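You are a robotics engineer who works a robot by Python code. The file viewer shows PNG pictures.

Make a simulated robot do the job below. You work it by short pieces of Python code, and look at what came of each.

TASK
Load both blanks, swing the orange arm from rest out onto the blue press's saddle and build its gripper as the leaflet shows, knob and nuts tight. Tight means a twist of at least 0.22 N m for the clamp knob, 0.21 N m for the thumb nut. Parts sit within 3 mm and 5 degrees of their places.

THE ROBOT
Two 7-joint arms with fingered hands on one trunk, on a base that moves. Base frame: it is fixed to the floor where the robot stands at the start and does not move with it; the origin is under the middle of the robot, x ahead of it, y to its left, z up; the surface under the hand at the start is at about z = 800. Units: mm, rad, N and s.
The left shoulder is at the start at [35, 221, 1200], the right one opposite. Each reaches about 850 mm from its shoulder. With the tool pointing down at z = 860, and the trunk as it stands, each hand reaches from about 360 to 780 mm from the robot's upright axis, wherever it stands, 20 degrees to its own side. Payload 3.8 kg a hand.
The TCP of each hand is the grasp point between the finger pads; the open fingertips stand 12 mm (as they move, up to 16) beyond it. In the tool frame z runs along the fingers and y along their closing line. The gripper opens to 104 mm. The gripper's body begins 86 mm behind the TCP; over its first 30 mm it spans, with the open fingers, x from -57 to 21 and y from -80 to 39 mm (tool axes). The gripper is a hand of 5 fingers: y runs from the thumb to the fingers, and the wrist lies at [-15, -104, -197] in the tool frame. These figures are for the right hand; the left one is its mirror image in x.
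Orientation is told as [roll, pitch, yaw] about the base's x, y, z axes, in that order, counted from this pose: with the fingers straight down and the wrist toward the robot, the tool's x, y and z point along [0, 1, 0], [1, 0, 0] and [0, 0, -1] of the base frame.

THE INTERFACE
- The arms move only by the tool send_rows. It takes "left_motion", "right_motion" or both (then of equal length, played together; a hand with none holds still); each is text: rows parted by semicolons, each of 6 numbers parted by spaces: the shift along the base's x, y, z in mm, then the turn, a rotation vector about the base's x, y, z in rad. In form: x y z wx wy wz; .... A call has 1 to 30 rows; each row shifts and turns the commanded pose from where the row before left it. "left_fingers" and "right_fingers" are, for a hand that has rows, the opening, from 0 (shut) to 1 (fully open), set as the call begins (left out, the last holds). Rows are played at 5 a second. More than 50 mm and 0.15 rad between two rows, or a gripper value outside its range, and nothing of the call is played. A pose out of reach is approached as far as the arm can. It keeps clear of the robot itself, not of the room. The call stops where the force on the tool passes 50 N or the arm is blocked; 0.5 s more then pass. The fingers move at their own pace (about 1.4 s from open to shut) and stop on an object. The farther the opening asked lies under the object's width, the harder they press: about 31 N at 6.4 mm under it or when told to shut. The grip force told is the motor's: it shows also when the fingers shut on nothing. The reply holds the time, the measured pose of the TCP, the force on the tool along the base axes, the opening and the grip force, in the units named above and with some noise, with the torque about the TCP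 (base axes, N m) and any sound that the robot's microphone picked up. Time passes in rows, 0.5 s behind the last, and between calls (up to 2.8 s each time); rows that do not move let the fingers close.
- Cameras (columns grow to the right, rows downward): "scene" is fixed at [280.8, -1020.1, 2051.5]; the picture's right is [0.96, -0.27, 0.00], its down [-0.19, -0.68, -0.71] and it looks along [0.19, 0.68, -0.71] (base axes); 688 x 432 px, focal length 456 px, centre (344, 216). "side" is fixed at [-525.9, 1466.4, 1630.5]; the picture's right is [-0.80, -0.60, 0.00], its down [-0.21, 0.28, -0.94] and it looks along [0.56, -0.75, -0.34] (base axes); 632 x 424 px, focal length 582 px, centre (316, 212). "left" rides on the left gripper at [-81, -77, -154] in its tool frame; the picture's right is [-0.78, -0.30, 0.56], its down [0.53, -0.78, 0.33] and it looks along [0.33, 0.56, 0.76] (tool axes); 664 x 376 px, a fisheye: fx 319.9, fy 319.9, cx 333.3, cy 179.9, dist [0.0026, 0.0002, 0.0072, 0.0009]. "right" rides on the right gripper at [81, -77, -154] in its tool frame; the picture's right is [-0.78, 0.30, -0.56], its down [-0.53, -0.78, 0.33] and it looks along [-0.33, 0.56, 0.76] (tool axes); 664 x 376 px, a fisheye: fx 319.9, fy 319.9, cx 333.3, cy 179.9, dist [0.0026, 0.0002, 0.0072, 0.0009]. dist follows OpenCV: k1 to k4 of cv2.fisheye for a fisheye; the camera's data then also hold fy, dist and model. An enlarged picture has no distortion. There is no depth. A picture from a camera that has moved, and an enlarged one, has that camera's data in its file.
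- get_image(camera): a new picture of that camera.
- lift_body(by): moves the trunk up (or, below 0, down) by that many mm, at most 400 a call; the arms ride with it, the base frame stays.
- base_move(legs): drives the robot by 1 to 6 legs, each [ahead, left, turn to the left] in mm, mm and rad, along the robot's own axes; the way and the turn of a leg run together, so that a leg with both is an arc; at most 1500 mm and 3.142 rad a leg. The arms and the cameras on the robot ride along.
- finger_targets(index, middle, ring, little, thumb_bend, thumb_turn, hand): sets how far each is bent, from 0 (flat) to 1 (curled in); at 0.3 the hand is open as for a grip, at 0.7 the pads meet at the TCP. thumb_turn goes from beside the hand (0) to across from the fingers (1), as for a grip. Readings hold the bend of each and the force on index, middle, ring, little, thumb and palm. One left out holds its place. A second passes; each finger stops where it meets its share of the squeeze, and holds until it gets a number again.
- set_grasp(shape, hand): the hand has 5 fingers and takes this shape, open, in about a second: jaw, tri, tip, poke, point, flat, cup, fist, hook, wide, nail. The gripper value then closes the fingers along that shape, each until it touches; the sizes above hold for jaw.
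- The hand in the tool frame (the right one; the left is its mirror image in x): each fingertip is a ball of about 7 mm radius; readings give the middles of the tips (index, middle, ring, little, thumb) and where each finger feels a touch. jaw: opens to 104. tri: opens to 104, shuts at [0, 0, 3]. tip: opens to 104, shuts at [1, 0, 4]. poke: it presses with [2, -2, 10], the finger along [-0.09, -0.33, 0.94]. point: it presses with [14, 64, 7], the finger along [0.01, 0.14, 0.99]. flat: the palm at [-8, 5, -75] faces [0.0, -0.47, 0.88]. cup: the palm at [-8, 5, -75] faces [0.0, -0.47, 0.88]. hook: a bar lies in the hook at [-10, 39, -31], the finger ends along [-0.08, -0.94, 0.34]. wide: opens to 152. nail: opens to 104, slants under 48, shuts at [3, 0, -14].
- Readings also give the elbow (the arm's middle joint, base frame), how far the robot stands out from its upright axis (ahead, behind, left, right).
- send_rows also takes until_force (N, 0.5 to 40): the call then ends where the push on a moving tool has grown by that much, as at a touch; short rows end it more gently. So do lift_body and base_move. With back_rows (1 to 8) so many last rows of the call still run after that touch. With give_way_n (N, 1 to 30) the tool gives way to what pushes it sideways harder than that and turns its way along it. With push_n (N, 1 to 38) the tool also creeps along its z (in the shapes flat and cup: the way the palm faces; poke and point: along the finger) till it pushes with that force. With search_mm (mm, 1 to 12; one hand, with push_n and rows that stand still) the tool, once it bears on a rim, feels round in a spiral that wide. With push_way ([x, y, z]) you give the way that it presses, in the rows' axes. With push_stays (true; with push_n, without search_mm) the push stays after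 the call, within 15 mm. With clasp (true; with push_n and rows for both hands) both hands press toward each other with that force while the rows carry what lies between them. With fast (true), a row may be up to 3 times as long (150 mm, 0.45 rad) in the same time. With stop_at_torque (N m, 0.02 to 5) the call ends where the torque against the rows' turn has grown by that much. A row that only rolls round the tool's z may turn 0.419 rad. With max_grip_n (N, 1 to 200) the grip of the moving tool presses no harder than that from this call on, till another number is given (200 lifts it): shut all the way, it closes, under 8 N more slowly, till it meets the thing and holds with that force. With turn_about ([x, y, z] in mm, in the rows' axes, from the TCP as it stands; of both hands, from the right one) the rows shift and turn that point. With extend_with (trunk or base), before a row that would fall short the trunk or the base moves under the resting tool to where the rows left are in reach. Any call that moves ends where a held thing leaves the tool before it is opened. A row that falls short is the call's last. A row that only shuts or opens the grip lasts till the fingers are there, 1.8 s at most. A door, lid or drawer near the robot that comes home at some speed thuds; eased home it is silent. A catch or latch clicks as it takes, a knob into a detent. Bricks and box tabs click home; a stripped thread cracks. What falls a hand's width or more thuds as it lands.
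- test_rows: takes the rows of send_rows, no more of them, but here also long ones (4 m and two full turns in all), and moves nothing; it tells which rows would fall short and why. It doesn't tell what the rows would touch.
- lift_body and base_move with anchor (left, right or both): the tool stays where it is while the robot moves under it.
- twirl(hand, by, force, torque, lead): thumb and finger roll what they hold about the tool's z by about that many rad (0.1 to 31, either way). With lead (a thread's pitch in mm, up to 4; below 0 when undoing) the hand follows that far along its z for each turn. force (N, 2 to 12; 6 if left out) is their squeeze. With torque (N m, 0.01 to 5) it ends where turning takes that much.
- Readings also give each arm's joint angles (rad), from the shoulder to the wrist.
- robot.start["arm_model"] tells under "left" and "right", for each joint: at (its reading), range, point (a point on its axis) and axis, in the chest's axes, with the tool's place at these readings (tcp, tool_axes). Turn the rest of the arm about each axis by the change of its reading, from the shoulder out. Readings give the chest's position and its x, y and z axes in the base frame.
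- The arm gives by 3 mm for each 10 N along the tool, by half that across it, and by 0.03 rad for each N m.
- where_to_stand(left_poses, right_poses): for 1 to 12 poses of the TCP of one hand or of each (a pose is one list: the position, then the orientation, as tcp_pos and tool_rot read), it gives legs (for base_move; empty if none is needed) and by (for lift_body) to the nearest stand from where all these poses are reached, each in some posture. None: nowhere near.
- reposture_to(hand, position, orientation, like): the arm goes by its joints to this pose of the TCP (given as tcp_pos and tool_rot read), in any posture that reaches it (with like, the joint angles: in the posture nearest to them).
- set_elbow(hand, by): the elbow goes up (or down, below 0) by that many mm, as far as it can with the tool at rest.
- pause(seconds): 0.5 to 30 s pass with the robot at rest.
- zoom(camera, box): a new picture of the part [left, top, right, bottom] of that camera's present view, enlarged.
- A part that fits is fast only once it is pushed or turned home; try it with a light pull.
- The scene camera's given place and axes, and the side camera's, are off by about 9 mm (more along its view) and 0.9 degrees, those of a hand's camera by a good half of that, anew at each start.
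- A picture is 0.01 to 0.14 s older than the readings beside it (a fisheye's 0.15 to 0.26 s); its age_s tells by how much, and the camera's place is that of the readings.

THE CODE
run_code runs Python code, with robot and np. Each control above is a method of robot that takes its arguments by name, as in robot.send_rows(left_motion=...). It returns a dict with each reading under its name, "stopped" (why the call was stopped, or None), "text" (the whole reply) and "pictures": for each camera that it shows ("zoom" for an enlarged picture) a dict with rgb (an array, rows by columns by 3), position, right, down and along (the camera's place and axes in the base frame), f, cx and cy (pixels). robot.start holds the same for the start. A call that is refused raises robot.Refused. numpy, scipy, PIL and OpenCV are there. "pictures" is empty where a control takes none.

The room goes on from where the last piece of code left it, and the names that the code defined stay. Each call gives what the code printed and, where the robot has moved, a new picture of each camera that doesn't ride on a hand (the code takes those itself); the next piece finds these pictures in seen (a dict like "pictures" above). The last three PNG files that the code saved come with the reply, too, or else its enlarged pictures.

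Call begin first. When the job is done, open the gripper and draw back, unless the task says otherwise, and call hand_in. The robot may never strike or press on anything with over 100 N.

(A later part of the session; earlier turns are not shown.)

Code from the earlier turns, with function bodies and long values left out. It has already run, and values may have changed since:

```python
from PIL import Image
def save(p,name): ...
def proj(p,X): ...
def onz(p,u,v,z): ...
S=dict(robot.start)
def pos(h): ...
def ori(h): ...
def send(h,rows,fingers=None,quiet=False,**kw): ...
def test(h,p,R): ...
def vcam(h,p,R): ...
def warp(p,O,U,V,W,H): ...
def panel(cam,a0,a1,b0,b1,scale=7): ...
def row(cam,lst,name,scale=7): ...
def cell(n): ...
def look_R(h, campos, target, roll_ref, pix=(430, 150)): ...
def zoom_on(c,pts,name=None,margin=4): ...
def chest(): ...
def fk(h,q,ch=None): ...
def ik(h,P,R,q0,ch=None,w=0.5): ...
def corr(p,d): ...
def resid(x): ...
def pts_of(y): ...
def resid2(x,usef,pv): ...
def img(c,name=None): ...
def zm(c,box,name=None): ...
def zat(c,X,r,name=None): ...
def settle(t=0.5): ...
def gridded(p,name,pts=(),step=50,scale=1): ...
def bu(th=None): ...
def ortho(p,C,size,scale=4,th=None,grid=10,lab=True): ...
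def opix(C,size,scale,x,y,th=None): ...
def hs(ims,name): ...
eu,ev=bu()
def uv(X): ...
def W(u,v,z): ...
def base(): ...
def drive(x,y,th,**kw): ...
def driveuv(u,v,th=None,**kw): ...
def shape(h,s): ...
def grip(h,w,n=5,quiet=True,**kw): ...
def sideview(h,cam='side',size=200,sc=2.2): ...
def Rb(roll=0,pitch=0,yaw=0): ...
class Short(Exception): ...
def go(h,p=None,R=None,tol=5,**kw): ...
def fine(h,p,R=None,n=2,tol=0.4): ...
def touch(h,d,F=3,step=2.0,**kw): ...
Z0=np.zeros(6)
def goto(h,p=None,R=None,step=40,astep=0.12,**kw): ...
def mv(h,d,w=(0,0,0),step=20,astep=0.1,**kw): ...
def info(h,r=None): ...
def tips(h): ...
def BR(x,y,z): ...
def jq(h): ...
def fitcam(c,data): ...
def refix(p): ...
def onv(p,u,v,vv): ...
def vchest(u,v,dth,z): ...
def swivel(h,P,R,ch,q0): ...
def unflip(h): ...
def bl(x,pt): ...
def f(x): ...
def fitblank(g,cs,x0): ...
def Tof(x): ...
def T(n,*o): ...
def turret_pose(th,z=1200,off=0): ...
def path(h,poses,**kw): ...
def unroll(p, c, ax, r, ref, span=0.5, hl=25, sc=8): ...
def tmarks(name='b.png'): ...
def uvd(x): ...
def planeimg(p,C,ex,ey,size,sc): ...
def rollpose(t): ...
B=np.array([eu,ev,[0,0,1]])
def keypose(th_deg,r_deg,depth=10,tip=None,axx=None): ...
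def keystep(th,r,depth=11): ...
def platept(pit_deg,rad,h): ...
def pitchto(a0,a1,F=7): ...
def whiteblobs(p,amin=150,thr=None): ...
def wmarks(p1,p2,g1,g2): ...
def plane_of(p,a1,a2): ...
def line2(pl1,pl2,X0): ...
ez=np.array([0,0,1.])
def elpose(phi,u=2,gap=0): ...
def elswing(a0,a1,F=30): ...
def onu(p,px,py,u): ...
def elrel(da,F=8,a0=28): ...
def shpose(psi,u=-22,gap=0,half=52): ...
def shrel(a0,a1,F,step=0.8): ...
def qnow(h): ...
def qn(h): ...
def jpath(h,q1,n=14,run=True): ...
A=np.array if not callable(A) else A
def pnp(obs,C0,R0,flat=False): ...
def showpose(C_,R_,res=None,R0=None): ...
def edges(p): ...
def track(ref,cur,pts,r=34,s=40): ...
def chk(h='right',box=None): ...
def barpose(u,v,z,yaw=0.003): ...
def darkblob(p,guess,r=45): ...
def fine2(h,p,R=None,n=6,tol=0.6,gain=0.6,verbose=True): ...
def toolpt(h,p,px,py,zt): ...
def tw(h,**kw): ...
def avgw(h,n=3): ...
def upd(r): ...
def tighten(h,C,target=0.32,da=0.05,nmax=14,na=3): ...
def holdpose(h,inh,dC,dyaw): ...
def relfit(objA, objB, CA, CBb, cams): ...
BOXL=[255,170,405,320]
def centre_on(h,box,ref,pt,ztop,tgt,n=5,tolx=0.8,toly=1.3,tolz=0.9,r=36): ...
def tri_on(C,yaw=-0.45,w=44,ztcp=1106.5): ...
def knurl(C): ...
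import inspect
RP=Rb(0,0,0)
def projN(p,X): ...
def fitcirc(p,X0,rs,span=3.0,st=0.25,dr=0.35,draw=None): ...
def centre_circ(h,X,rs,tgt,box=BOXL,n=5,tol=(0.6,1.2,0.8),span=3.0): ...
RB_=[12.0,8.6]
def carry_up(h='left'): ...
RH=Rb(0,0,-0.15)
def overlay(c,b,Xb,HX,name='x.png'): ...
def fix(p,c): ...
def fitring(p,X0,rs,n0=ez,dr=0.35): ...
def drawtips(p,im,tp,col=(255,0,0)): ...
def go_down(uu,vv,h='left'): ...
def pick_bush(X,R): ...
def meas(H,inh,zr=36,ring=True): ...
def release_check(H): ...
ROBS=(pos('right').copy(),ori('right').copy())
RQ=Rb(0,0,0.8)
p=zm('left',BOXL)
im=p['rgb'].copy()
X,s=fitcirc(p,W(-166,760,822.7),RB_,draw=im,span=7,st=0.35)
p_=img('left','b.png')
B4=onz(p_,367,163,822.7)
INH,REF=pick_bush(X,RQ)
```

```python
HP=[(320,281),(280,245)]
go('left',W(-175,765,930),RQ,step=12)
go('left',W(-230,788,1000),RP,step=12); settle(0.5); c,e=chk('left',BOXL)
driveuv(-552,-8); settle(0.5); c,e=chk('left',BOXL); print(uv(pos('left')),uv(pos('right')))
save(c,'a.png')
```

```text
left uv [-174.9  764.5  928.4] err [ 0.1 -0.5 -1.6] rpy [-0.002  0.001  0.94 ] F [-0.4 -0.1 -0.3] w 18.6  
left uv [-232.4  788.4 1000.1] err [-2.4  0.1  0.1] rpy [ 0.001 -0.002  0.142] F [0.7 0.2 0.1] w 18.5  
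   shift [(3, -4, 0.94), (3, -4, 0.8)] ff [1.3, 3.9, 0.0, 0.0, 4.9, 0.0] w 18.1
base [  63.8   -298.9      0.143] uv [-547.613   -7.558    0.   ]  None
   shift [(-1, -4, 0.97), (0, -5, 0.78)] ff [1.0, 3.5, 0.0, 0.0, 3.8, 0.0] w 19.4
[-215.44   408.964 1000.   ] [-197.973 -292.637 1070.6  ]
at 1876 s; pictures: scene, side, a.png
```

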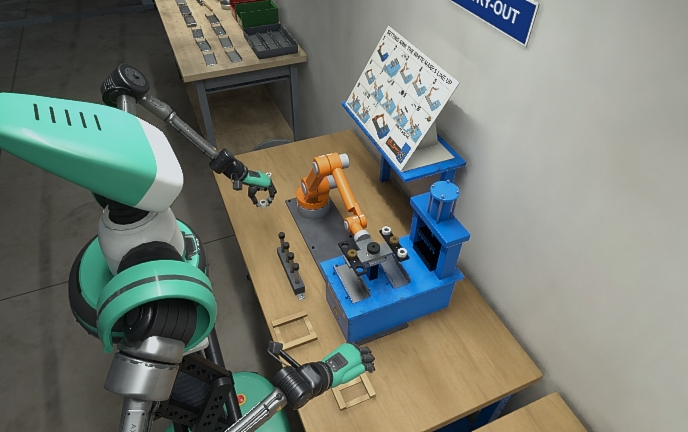

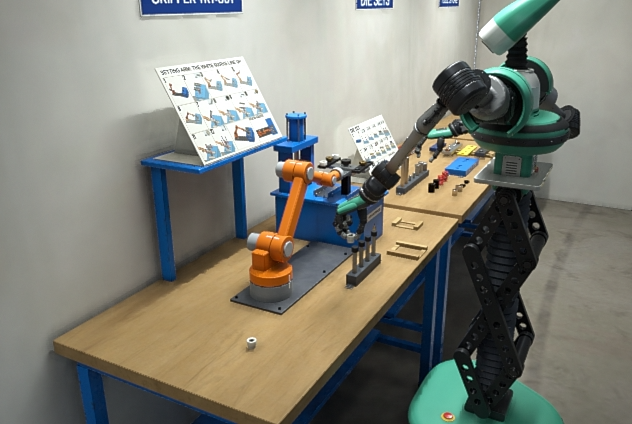

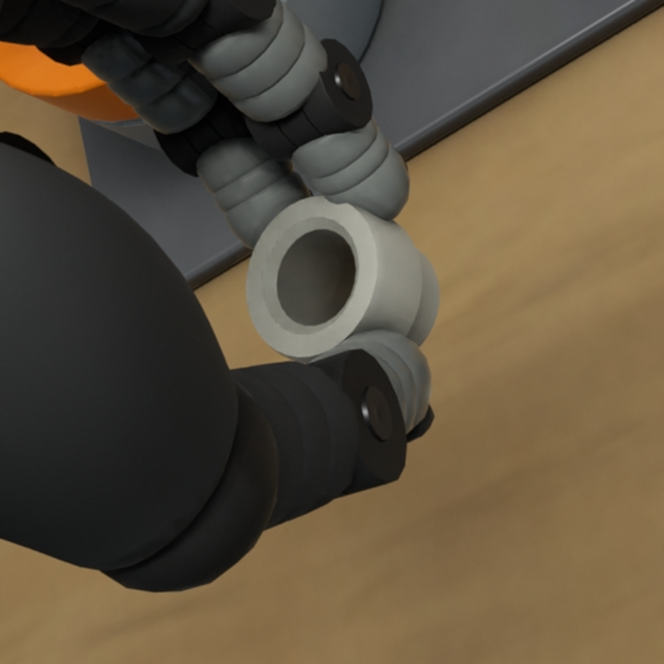

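```python
go('right',W(-130,-215,1120),ROBS[1],step=25)
go('right',W(-70,-170,1122),ROBS[1],step=25)
carry_up()
go('left',W(-100,10,1145),RH,step=12)
H3=W(-65.7,-46.5,1091.8)
go('left',H3+42*ez-RH@INH*A([1,1,0]),RH,step=12); settle(0.7)
Xb,X,c,b=meas(H3,INH)
```

```text
right uv [-129.  -214.3 1119. ] err [ 0.9  0.8 -1. ] rpy [ 0.583 -0.994  0.736] F [-0.1  0.3 -0.2] w 34.0  
right uv [ -69.9 -170.9 1122.1] err [ 0.2 -0.9  0.1] rpy [ 0.592 -0.982  0.732] F [-0.3 -0.2 -0.3] w 34.0  
left uv [-215.3  409.   999.7] err [ 0.2  0.1 -0.3] rpy [0.001 0.    0.137] F [-0.2  0.7  0.8] w 19.4  
left uv [-180.3  184.9 1046.2] err [-0.2 -0.2  1.2] rpy [0.001 0.    0.137] F [-0.5 -0.4  0. ] w 18.0  
left uv [-149.4  110.5 1138.1] err [ 0.5  0.6 -1.9] rpy [ 0.    -0.001  0.146] F [-0.5 -0.3 -0.6] w 19.1  
left uv [-100.2    7.6 1147.7] err [ 0.1 -2.4  2.7] rpy [-0.001  0.001 -0.007] F [-0.3 -0.8 -0.1] w 18.8  
left uv [ -67.9  -47.2 1132.9] err [-2.3  1.4 -0.9] rpy [ 0.     0.002 -0.015] F [ 0.3  0.  -0.2] w 18.7  
bush [ -67.1  -44.8 1135. ] in tool [ 2.4  0.6 -2.1] n [0.014 0.001 1.   ] hole [ -65.4  -46.3 1091.8] 7.1 diff [  1.7  -1.5 -43.2] [0.5, 3.1, 0.1, 0.0, 3.3, 0.0] 18.3
at 1892 s; pictures: scene, side, x.png
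```

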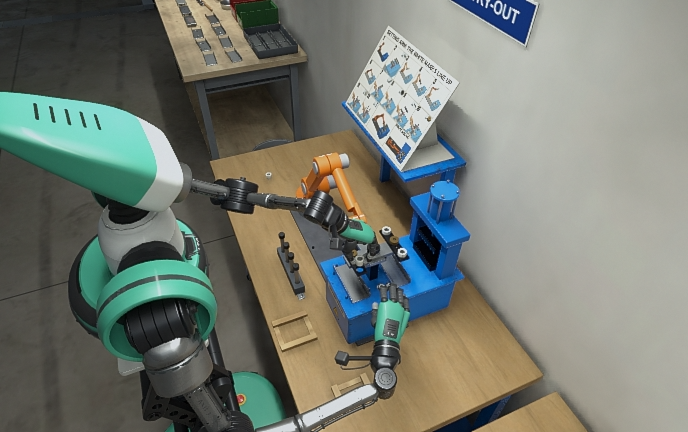

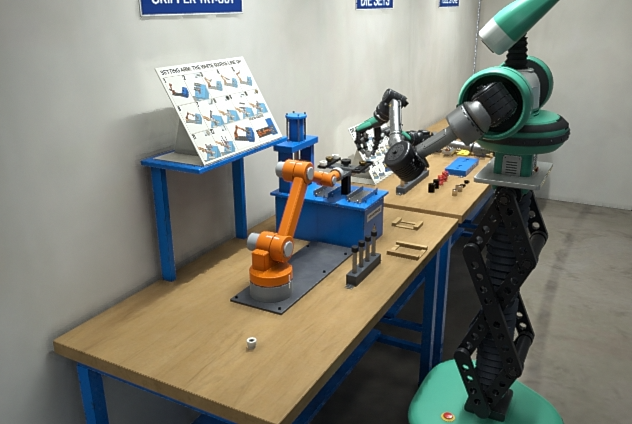

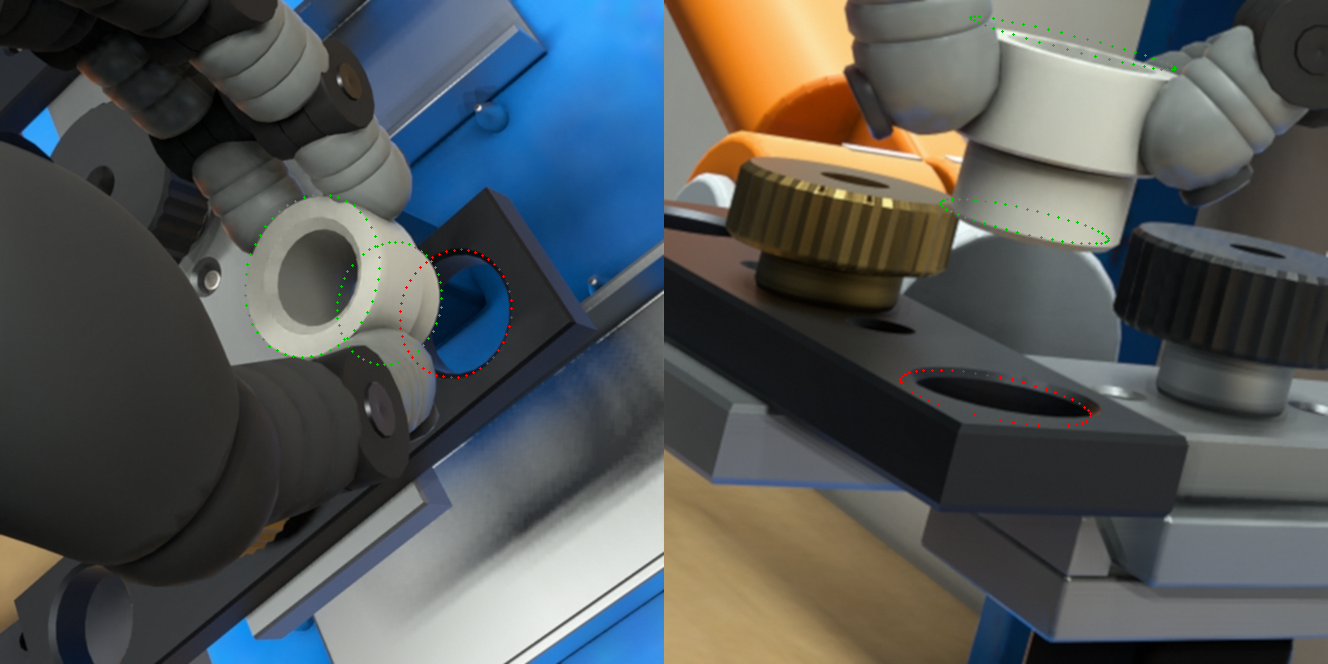

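```python
H3=X+A([0,0,0.7])-0.35*eu-0.35*ev
P=pos('left')+(H3+25.5*ez-Xb)
go('left',P,RH,step=4); fine2('left',P,RH); settle(0.7)
Xb,X,c,b=meas(H3,INH)
```

```text
left uv [ -63.8  -48.9 1115.9] err [2.8 0.4 0. ] rpy [-0.002  0.    -0.008] F [-0.2  0.5 -0.2] w 18.7  
left fine2 2 uv [ -66.7  -48.4 1115.7] err [-0.   0.5 -0.2] [-0.003  0.     0.002]
bush [ -65.9  -45.7 1117.8] in tool [ 2.6  0.3 -2.1] n [0.039 0.001 0.999] hole [ -64.4  -46.1 1092.5] 6.6 diff [  1.5  -0.3 -25.3] [0.6, 3.0, 0.0, 0.0, 3.4, 0.0] 18.9
at 1896 s; pictures: scene, side, x.png
```

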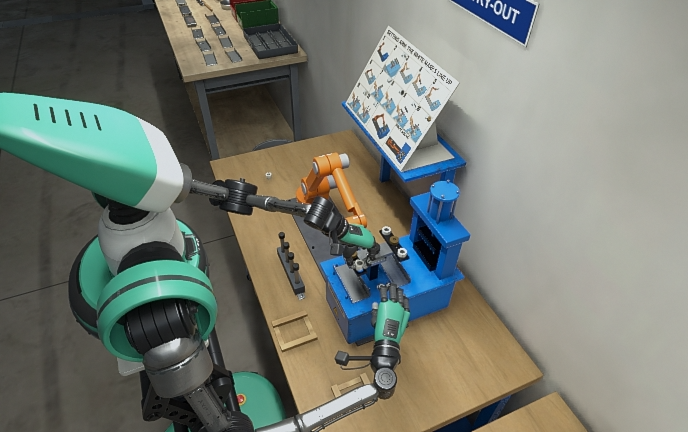

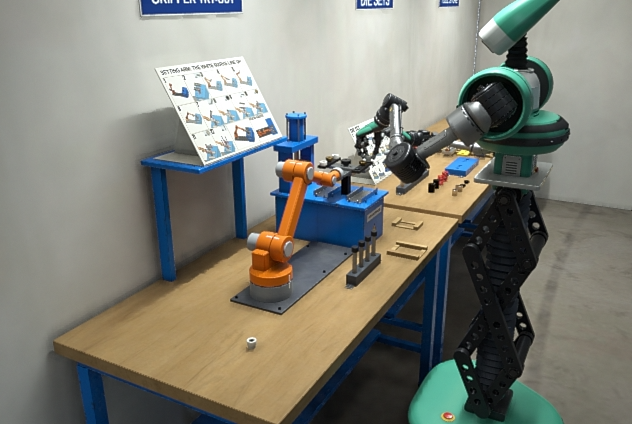

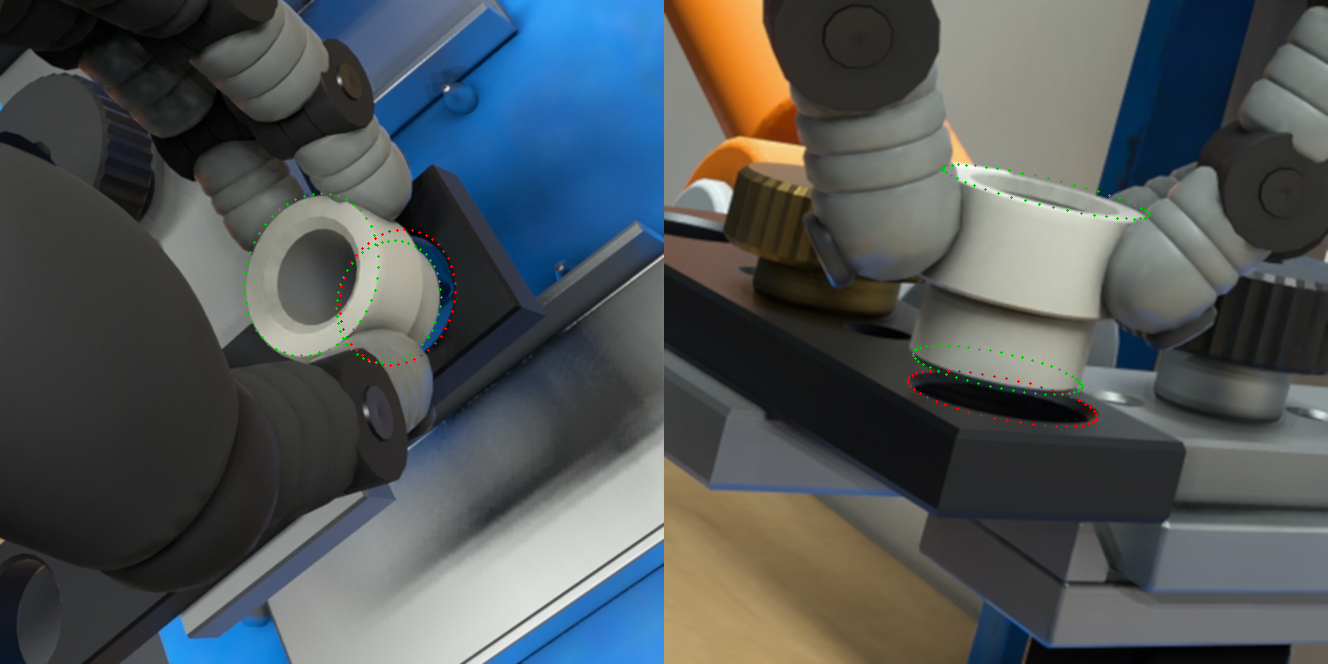

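```python
send('left',[np.r_[0.45*eu-0.4*ev-0.7*ez,0,0,0]]*2+[Z0],quiet=True); print(uv(pos('left')))
r=touch('left',-8.4*ez,F=2.0,step=0.7)
settle(0.5); c=zm('left',BOXL); b=zat('right',H3+10*ez,36); print(uv(pos('left')),avgw('left',2),S['left_width']); hs([c['rgb'],b['rgb']],'x.png')
```

```text
[ -65.739  -48.703 1113.6  ]
left touch uv [ -65.4  -50.2 1106.3] F [ 0.5  1.2 -0.1] M [ 0.   -0.02  0.04] ff [1.0, 3.2, 0.0, 0.0, 3.3, 0.0] None 
[ -65.44   -50.159 1106.3  ] (array([1.  , 0.75, 0.05]), array([-0.005, -0.015,  0.01 ])) 16.5
at 1901 s; pictures: scene, side, x.png
```

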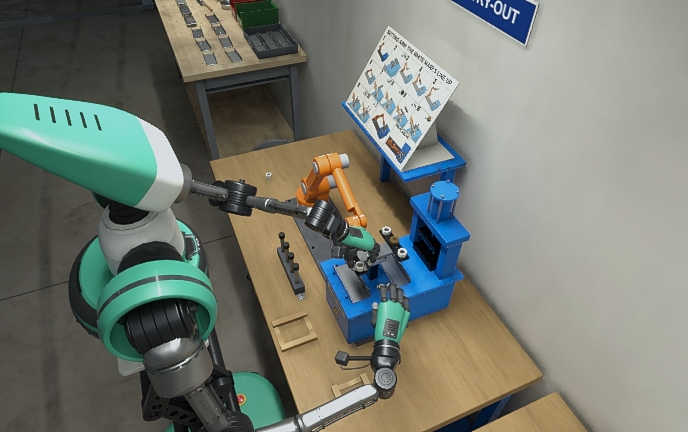

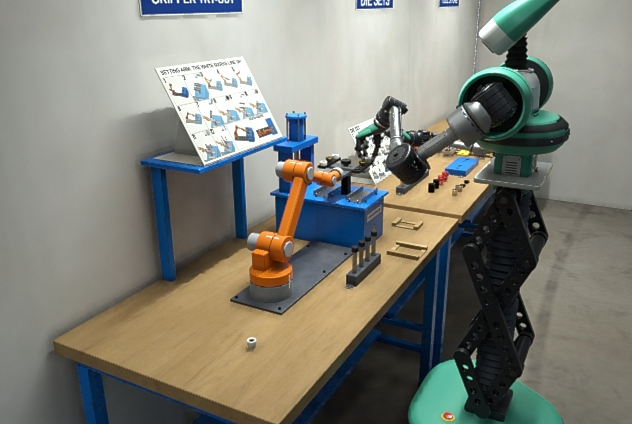

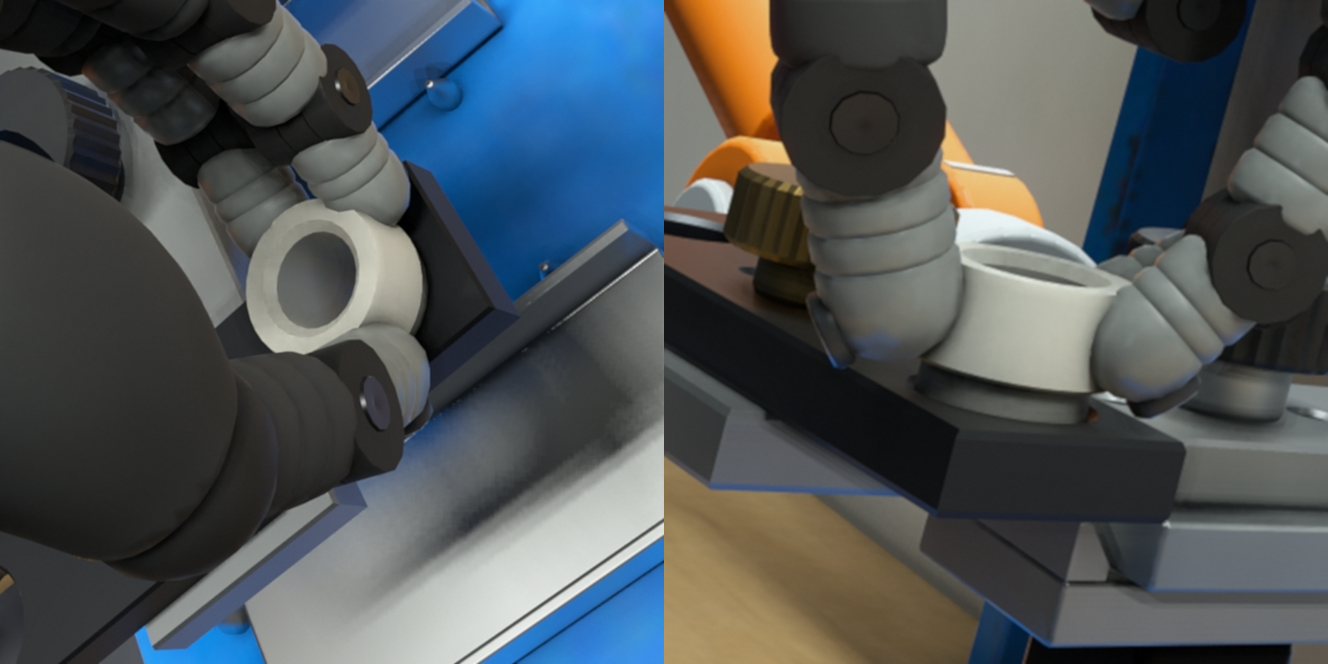

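```python
r=touch('left',-2*ez+0.5*ev,F=2.0,step=0.7)
release_check(H3)
```

```text
left touch uv [ -65.7  -49.  1105. ] F [ 0.2 -0.5  0.6] M [ 0.07 -0.08  0.02] ff [0.1, 0.1, 0.0, 0.1, 0.1, 0.1] None 
left uv [ -65.9  -50.5 1129. ] err [ 0.9 -1.5  0.3] rpy [-0.003  0.    -0.008] F [-0.5  0.8  0.7] w 37.9  
[ -65.5  -46.8 1104.5] [0.009 0.033 0.999] 12.617389682839532
at 1907 s; pictures: scene, side, x.png
```

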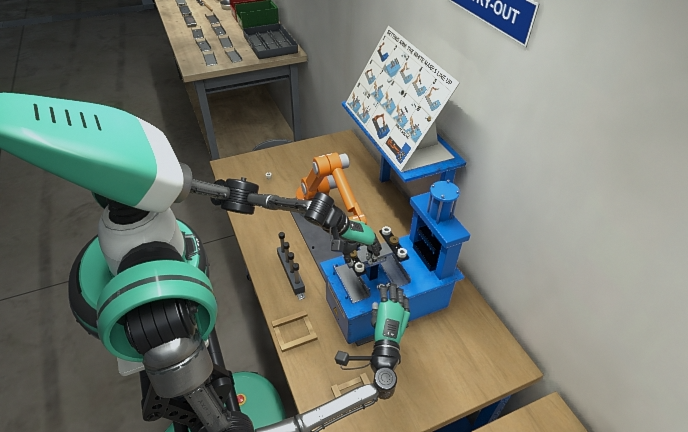

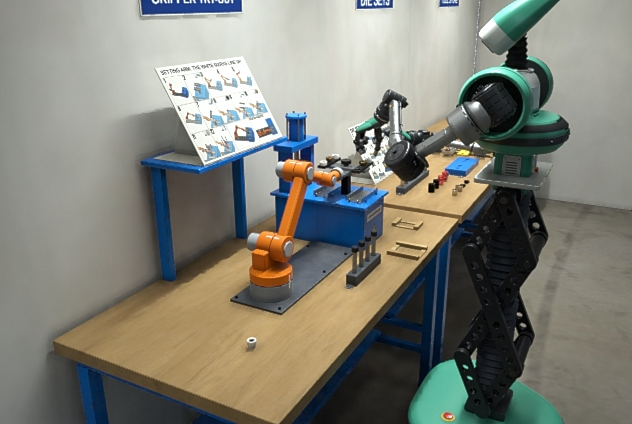

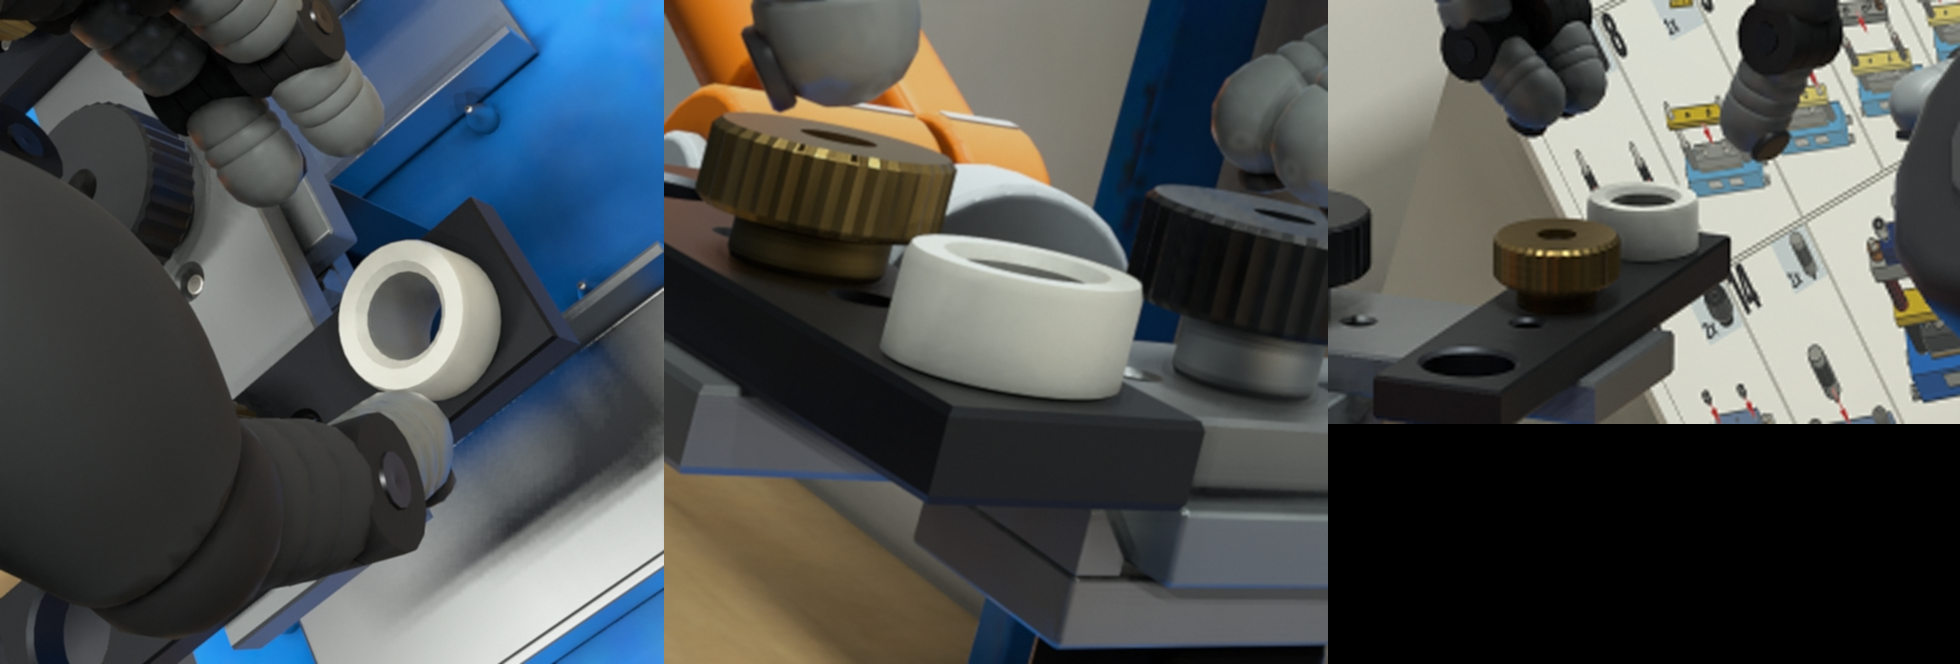

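```python
go_down(-215,400)
go('right',W(-130,-215,1120),step=25)
go('right',W(-200,-300,1070),Rb(0,-0.35,0.3),step=25)
driveuv(-572,390); print(uv(pos('left')),uv(pos('right')))
RQ=Rb(0,0,0.5)
go('left',W(-130,765,930),RQ,step=30)
go('left',W(-109,772,852),RQ,step=20); settle(0.7)
p=zm('left',BOXL); im=p['rgb'].copy(); X,s=fitcirc(p,B4,RB_,draw=im,span=7,st=0.35); print(uv(X),s); Image.fromarray(im).save('a.png')
```

```text
left uv [ -66.3  -49.2 1155.3] err [-0.5  1.1  0.3] rpy [-0.002  0.    -0.008] F [ 0.1 -0.2 -0.5] w 37.9  
left uv [ -59.6   48.1 1160.4] err [ 0.7 -1.8  0.4] rpy [-0.005 -0.003  0.14 ] F [ 0.2 -0.1 -0.5] w 37.9  
left uv [-150.3  111.7 1140.3] err [-0.5  1.6  0.3] rpy [0.008 0.001 0.142] F [-0.2 -0.5 -0.4] w 37.9  
left uv [-177.2  186.  1045.5] err [2.7 1.4 0.5] rpy [-0.002 -0.001  0.14 ] F [ 0.  -0.2 -0.6] w 37.9  
left uv [-216.3  400.9  997.9] err [-1.4  0.7 -2.1] rpy [-0.002 -0.001  0.14 ] F [ 0.4  0.  -0.2] w 37.9  
right uv [-131.  -214.4 1121.2] err [-1.1  0.4  1.2] rpy [ 0.591 -0.981  0.73 ] F [0.2 0.2 1.2] w 34.0  
right uv [-199.6 -300.5 1068.4] err [ 0.5 -0.4 -1.6] rpy [ 0.004 -0.358  0.438] F [ 0.1  0.1 -0.3] w 34.0  
base [-20.4    88.1     0.139] uv [-576.986  387.405    0.   ]  None
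[-241.05   796.227  999.1  ] [-226.357   95.723 1070.   ]
left uv [-130.3  767.3  928. ] err [-0.6  2.2 -2. ] rpy [-0.001 -0.004  0.644] F [-0.8  0.1 -0.3] w 37.9  
left uv [-108.2  769.5  853. ] err [ 1.2 -2.3  1. ] rpy [-0.002  0.004  0.64 ] F [-0.8  1.   0.3] w 37.9  
[-109.004  774.528  822.7  ] 10.987726603638752
at 1925 s; pictures: scene, side, a.png
```

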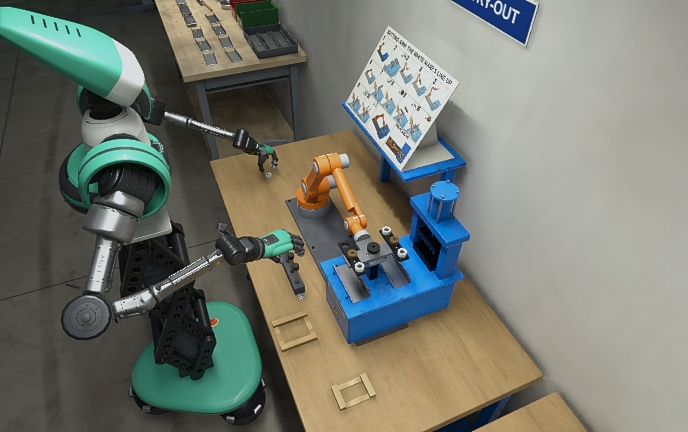

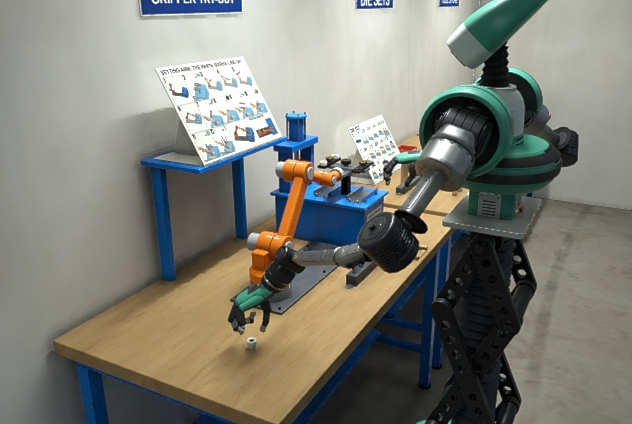

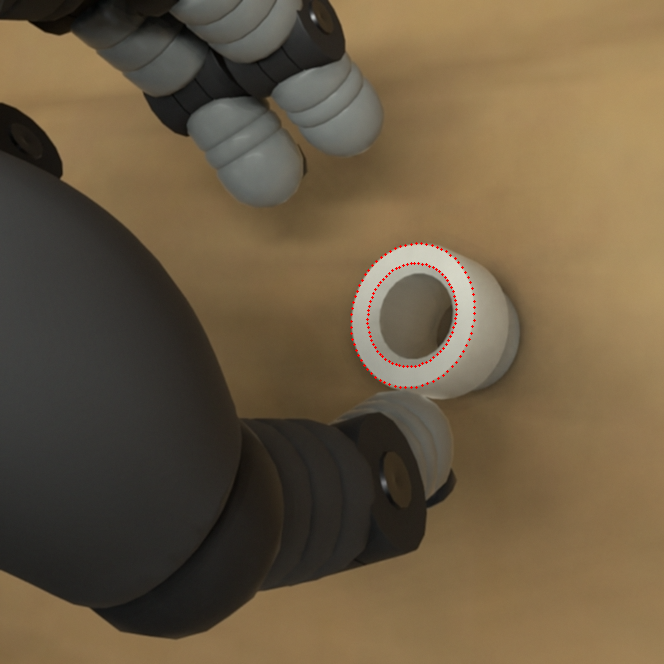

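```python
src=inspect.getsource(pick_bush).replace('tg=A([0.3,0.3,-1.7])','tg=A([-0.4,0.0,-1.4])'); exec(src)
INH,REF=pick_bush(X,RQ)
```

```text
left uv [-109.4  777.   835.2] err [-0.4  2.  -0.1] rpy [ 0.005 -0.003  0.632] F [0.9 0.1 0.7] w 37.9  
left touch uv [-109.7  773.9  821.5] F [ 0.  -0.5  0. ] M [ 0.02  0.   -0.01] ff [0.0, 0.1, 0.1, 0.0, 0.0, 0.1] None 
  centre 0 [-110.1  774.2  822.7] 9.8 [ 0.76 -0.25  0.3 ]
18.3 [3.3, 3.5, 0.1, 0.0, 6.6, 0.1] [0.3, 0.5, 0.4]
  tips [[-9.3, 14.6, 4.6], [9.0, 13.8, 4.0], [26.5, -5.3, -64.8], [37.7, -4.6, -70.1], [0.0, -19.4, 2.6]] touch [[-7.0, 9.7, 4.2], [5.7, 9.0, 3.8], None, None, [-1.4, -13.4, 3.0]]
in tool [-0.28 -1.22 -1.11] 8.5
left uv [-110.3  775.1  847.4] err [-0.7  0.9  0.8] rpy [ 0.005 -0.003  0.632] F [-0.3 -0.3  0.1] w 17.9  
lifted [-0.62 -1.19 -1.11] [-0.002  0.035  0.999] 8.3 [3.5, 3.0, 0.0, 0.0, 6.4, 0.1] 17.9
at 1934 s; pictures: scene, side, x.png
```

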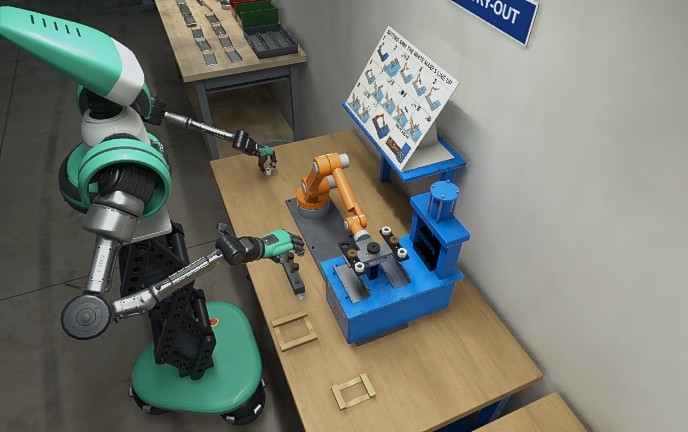

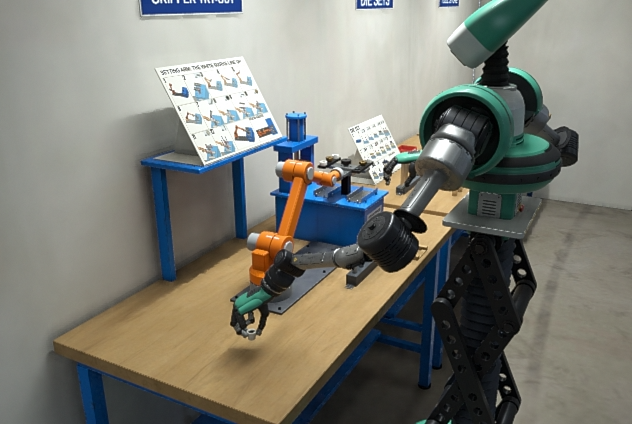

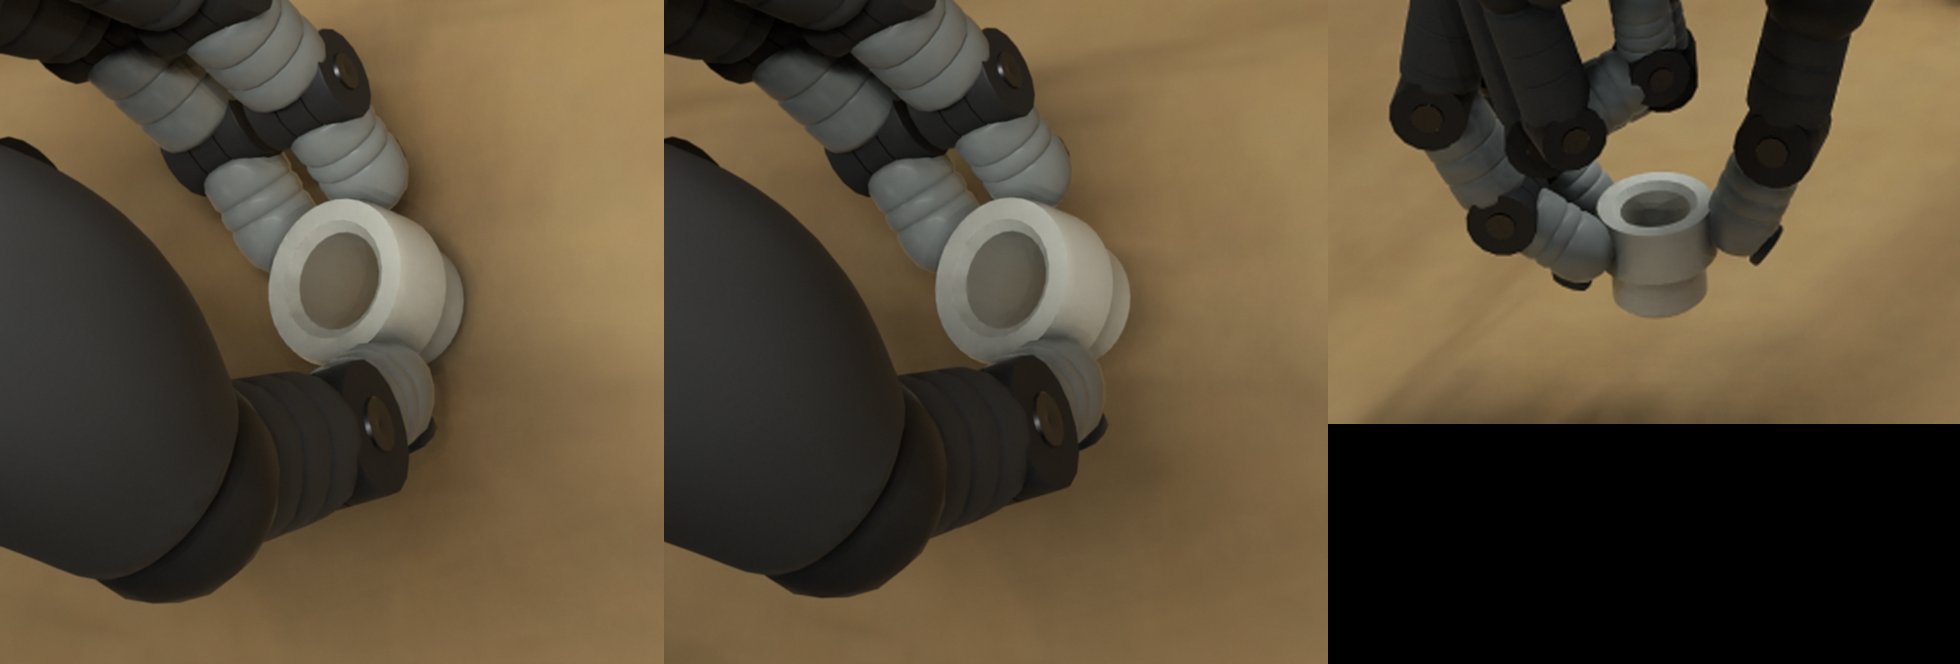

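```python
HP=[(340,280),(300,245)]
go('left',W(-150,775,930),RQ,step=12)
go('left',W(-235,795,1000),RP,step=12); settle(0.5); c,e=chk('left',BOXL)
driveuv(-553,-8); settle(0.5); c,e=chk('left',BOXL); print(uv(pos('left')),uv(pos('right')))
assert e<15
go('right',W(-130,-215,1120),ROBS[1],step=25)
go('right',W(-70,-170,1122),ROBS[1],step=25)
carry_up()
go('left',W(-100,60,1145),RH,step=12)
H4=W(-65.5,48.8,1091.5)
go('left',H4+42*ez,RH,step=12); settle(0.7)
Xb,X,c,b=meas(H4,INH)
```

```text
left uv [-149.8  775.   929.7] err [ 0.2  0.  -0.3] rpy [0.    0.002 0.643] F [-0.2 -0.1 -1.4] w 17.2  
left uv [-232.4  794.5 1001.2] err [ 2.6 -0.1  1.2] rpy [0.001 0.    0.138] F [ 0.2  0.  -0.4] w 17.7  
   shift [(-3, 0, 0.9), (-3, 2, 0.88)] ff [3.8, 3.8, 0.0, 0.0, 6.7, 0.0] w 18.2
base [  63.2   -295.       0.153] uv [-547.662   -3.613    0.   ]  None
   shift [(-4, 2, 0.91), (-4, 3, 0.89)] ff [3.1, 4.2, 0.0, 0.1, 6.7, 0.0] w 18.8
[-209.739  400.688  999.7  ] [-196.209 -298.036 1068.6  ]
right uv [-131.  -213.5 1121.6] err [-1.2  1.3  1.6] rpy [ 0.585 -0.99   0.735] F [ 0.4 -0.4  0.3] w 34.0  
right uv [ -71.6 -170.  1119.8] err [-1.6 -0.2 -2.2] rpy [ 0.584 -0.99   0.733] F [0.5 0.1 0.7] w 34.0  
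left uv [-209.6  400.8  999.6] err [ 0.1  0.  -0.4] rpy [0.002 0.    0.144] F [1.2 1.4 0.1] w 17.2  
left uv [-182.   182.8 1045.6] err [-1.6 -2.5  0.6] rpy [0.002 0.    0.138] F [-0.6 -0.1  0.3] w 18.1  
left uv [-149.   111.9 1140.6] err [0.7 2.  0.6] rpy [-0.008  0.001  0.138] F [-0.1 -0.6  0.1] w 18.1  
left uv [ -98.1   59.6 1145.6] err [ 1.9 -0.2  0.6] rpy [ 0.004 -0.002 -0.007] F [0.  0.6 0.3] w 18.1  
left uv [ -68.2   48.2 1131.9] err [-2.6 -1.  -1.6] rpy [ 0.004 -0.002 -0.008] F [ 0.3 -0.3 -0.2] w 18.1  
bush [ -70.1   47.7 1133. ] in tool [-1.  -1.5 -1.1] n [0.057 0.012 0.998] hole [ -68.6   48.  1091.5] 5.1 diff [  1.5   0.3 -41.5] [4.1, 3.5, 0.0, 0.0, 6.8, 0.0] 18.1
at 1958 s; pictures: scene, side, x.png
```

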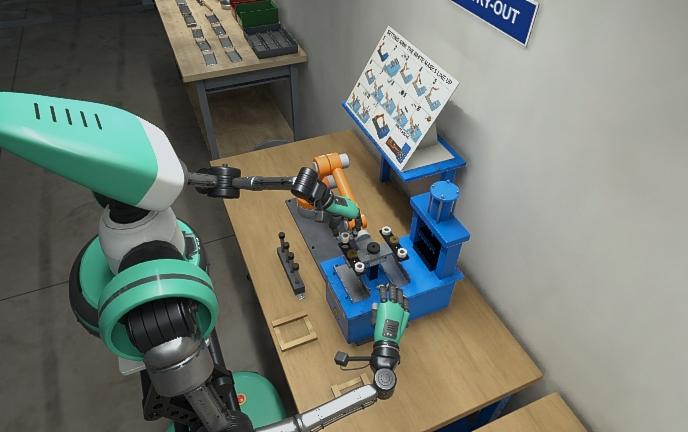

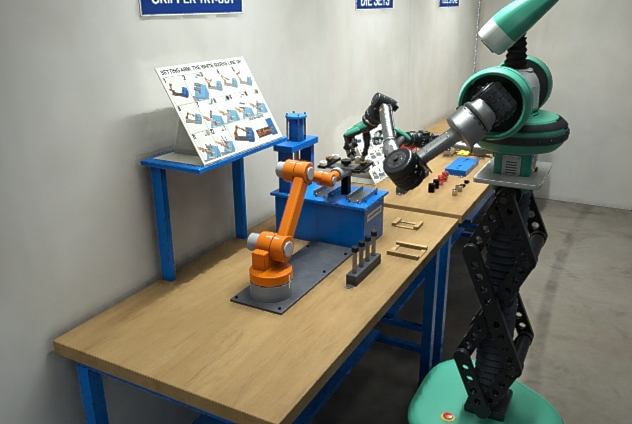

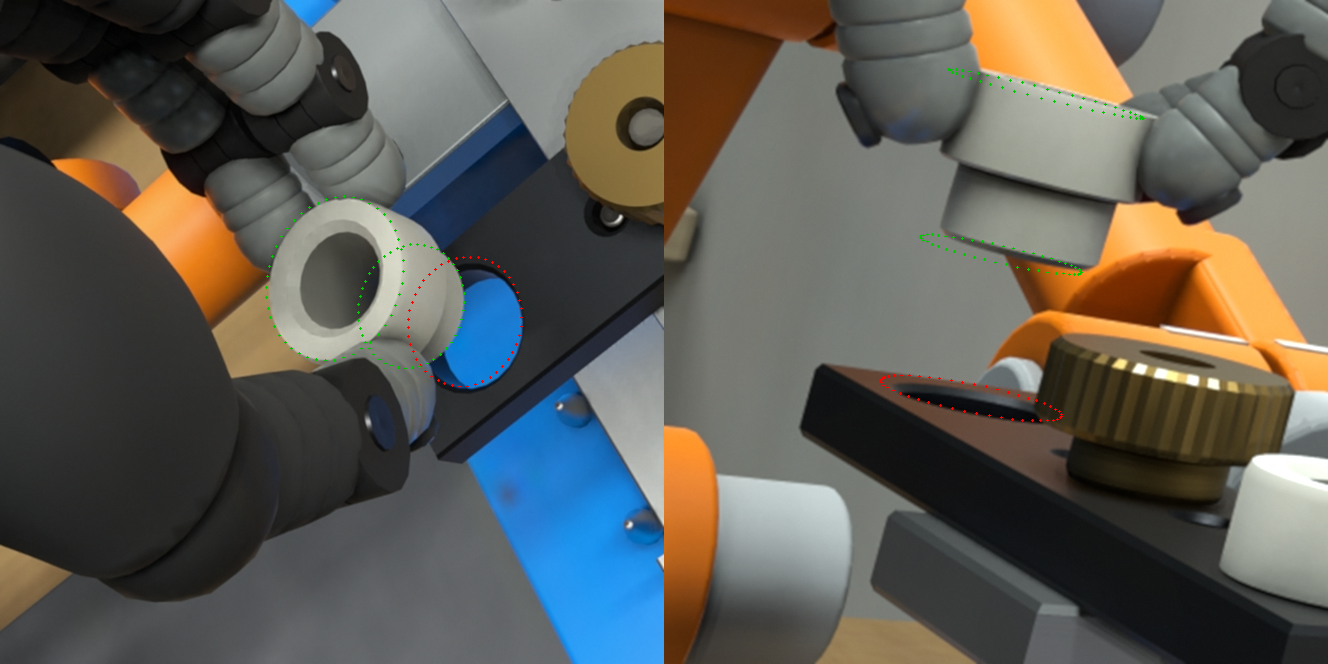

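```python
X,s=fitcirc(c,X,[10.5]); print(uv(X),s)
Hh=T('hole',(c,*proj(c,X)),(b,320,403)); Tb=T('btop',(c,*proj(c,Xb)),(b,398,93))
print(B@(Hh-Tb))
H4=X.copy(); H4[2]=1091.0; H4=onz(c,*proj(c,X),1091.0)
P=pos('left')+(H4+25.5*ez-Xb)
go('left',P,RH,step=4); fine2('left',P,RH); settle(0.7)
Xb,X,c,b=meas(H4,INH)
```

```text
[ -69.67    47.873 1091.5  ] 8.496454839231896
hole [ -68.2   47.9 1090.8] [1.1, 1.1]
btop [ -69.3   47.4 1133.3] [0.9, 0.9]
[  1.133   0.464 -42.522]
left uv [ -66.1   48.3 1117.5] err [ 1.8 -0.3  2.1] rpy [-0.006 -0.001 -0.015] F [-0.4  0.4  0.4] w 18.1  
left fine2 5 uv [ -68.5   47.8 1115.7] err [-0.7 -1.   0.3] [ 0.001 -0.002  0.002]
bush [ -70.    47.5 1116.9] in tool [-0.5 -1.5 -1.1] n [0.053 0.016 0.998] hole [ -68.3   48.6 1091. ] 7.7 diff [  1.7   1.1 -25.9] [2.9, 2.8, 0.1, 0.0, 4.8, 0.0] 18.8
at 1965 s; pictures: scene, side, x.png
```

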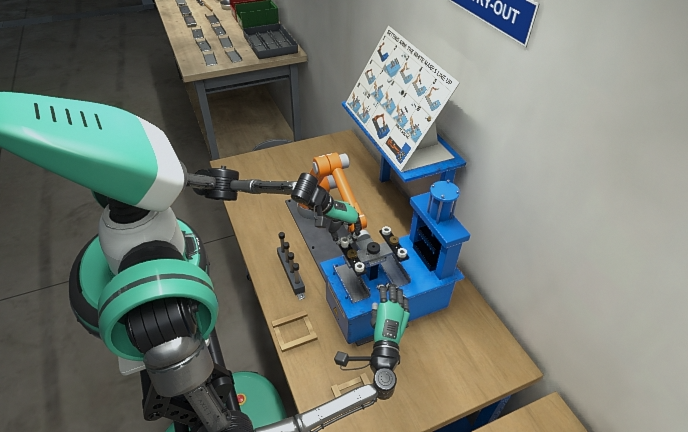

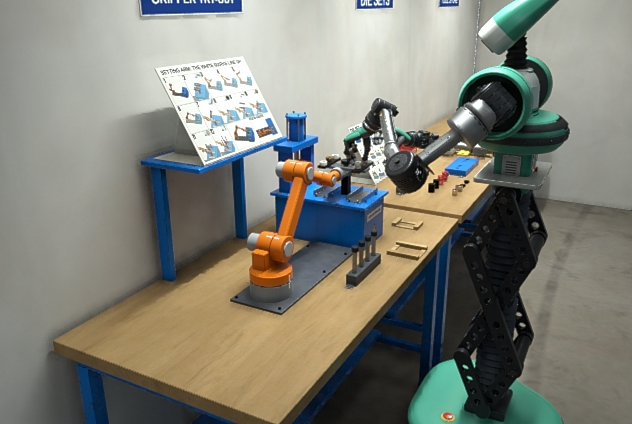

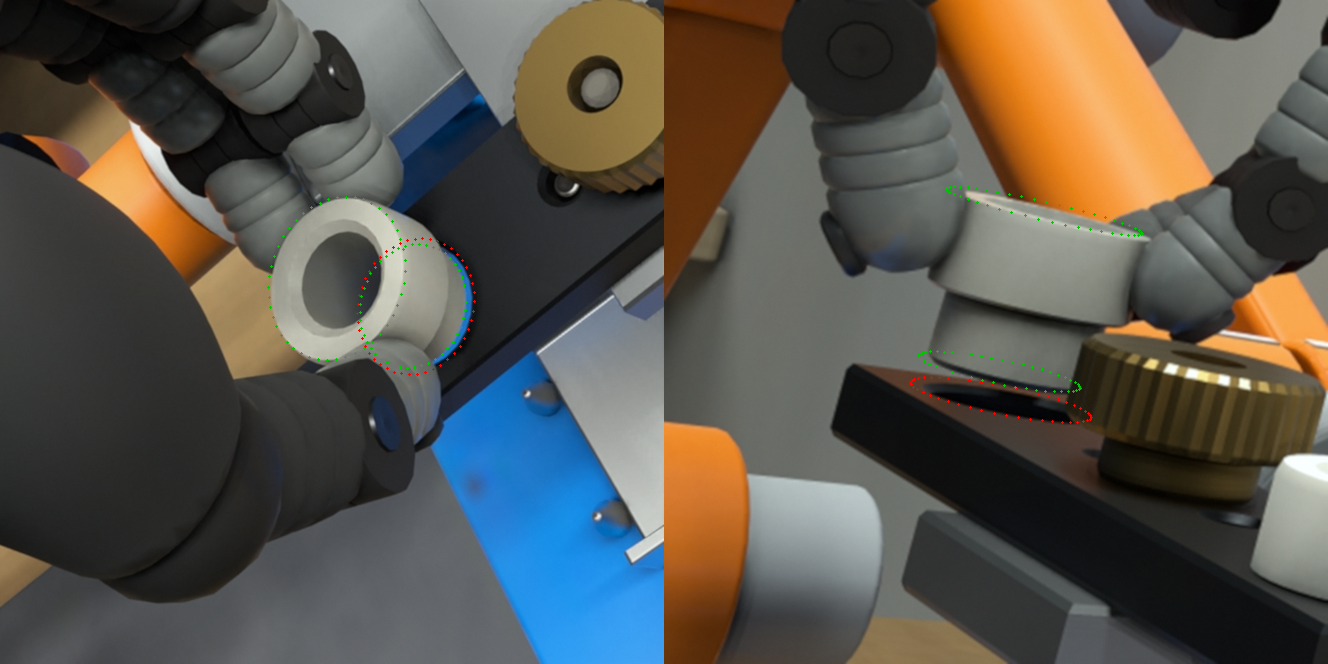

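```python
send('left',[np.r_[0.3*eu+0.2*ev-0.7*ez,0,0,0]]*2+[Z0],quiet=True); print(uv(pos('left')))
r=touch('left',-9.1*ez,F=2.0,step=0.7)
settle(0.5); c=zm('left',BOXL); b=zat('right',H4+10*ez,36); print(uv(pos('left')),avgw('left',2),S['left_width']); hs([c['rgb'],b['rgb']],'x.png')
```

```text
[ -67.083   48.536 1112.7  ]
left touch uv [ -65.4   49.3 1105.9] F [0.5 1.2 0.7] M [-0.01 -0.04  0.03] ff [2.9, 3.2, 0.0, 0.1, 4.5, 0.1] None 
[ -65.374   49.204 1105.9  ] (array([ 1.2 ,  0.55, -0.15]), array([ 0.   , -0.015, -0.005])) 16.5
at 1970 s; pictures: scene, side, x.png
```

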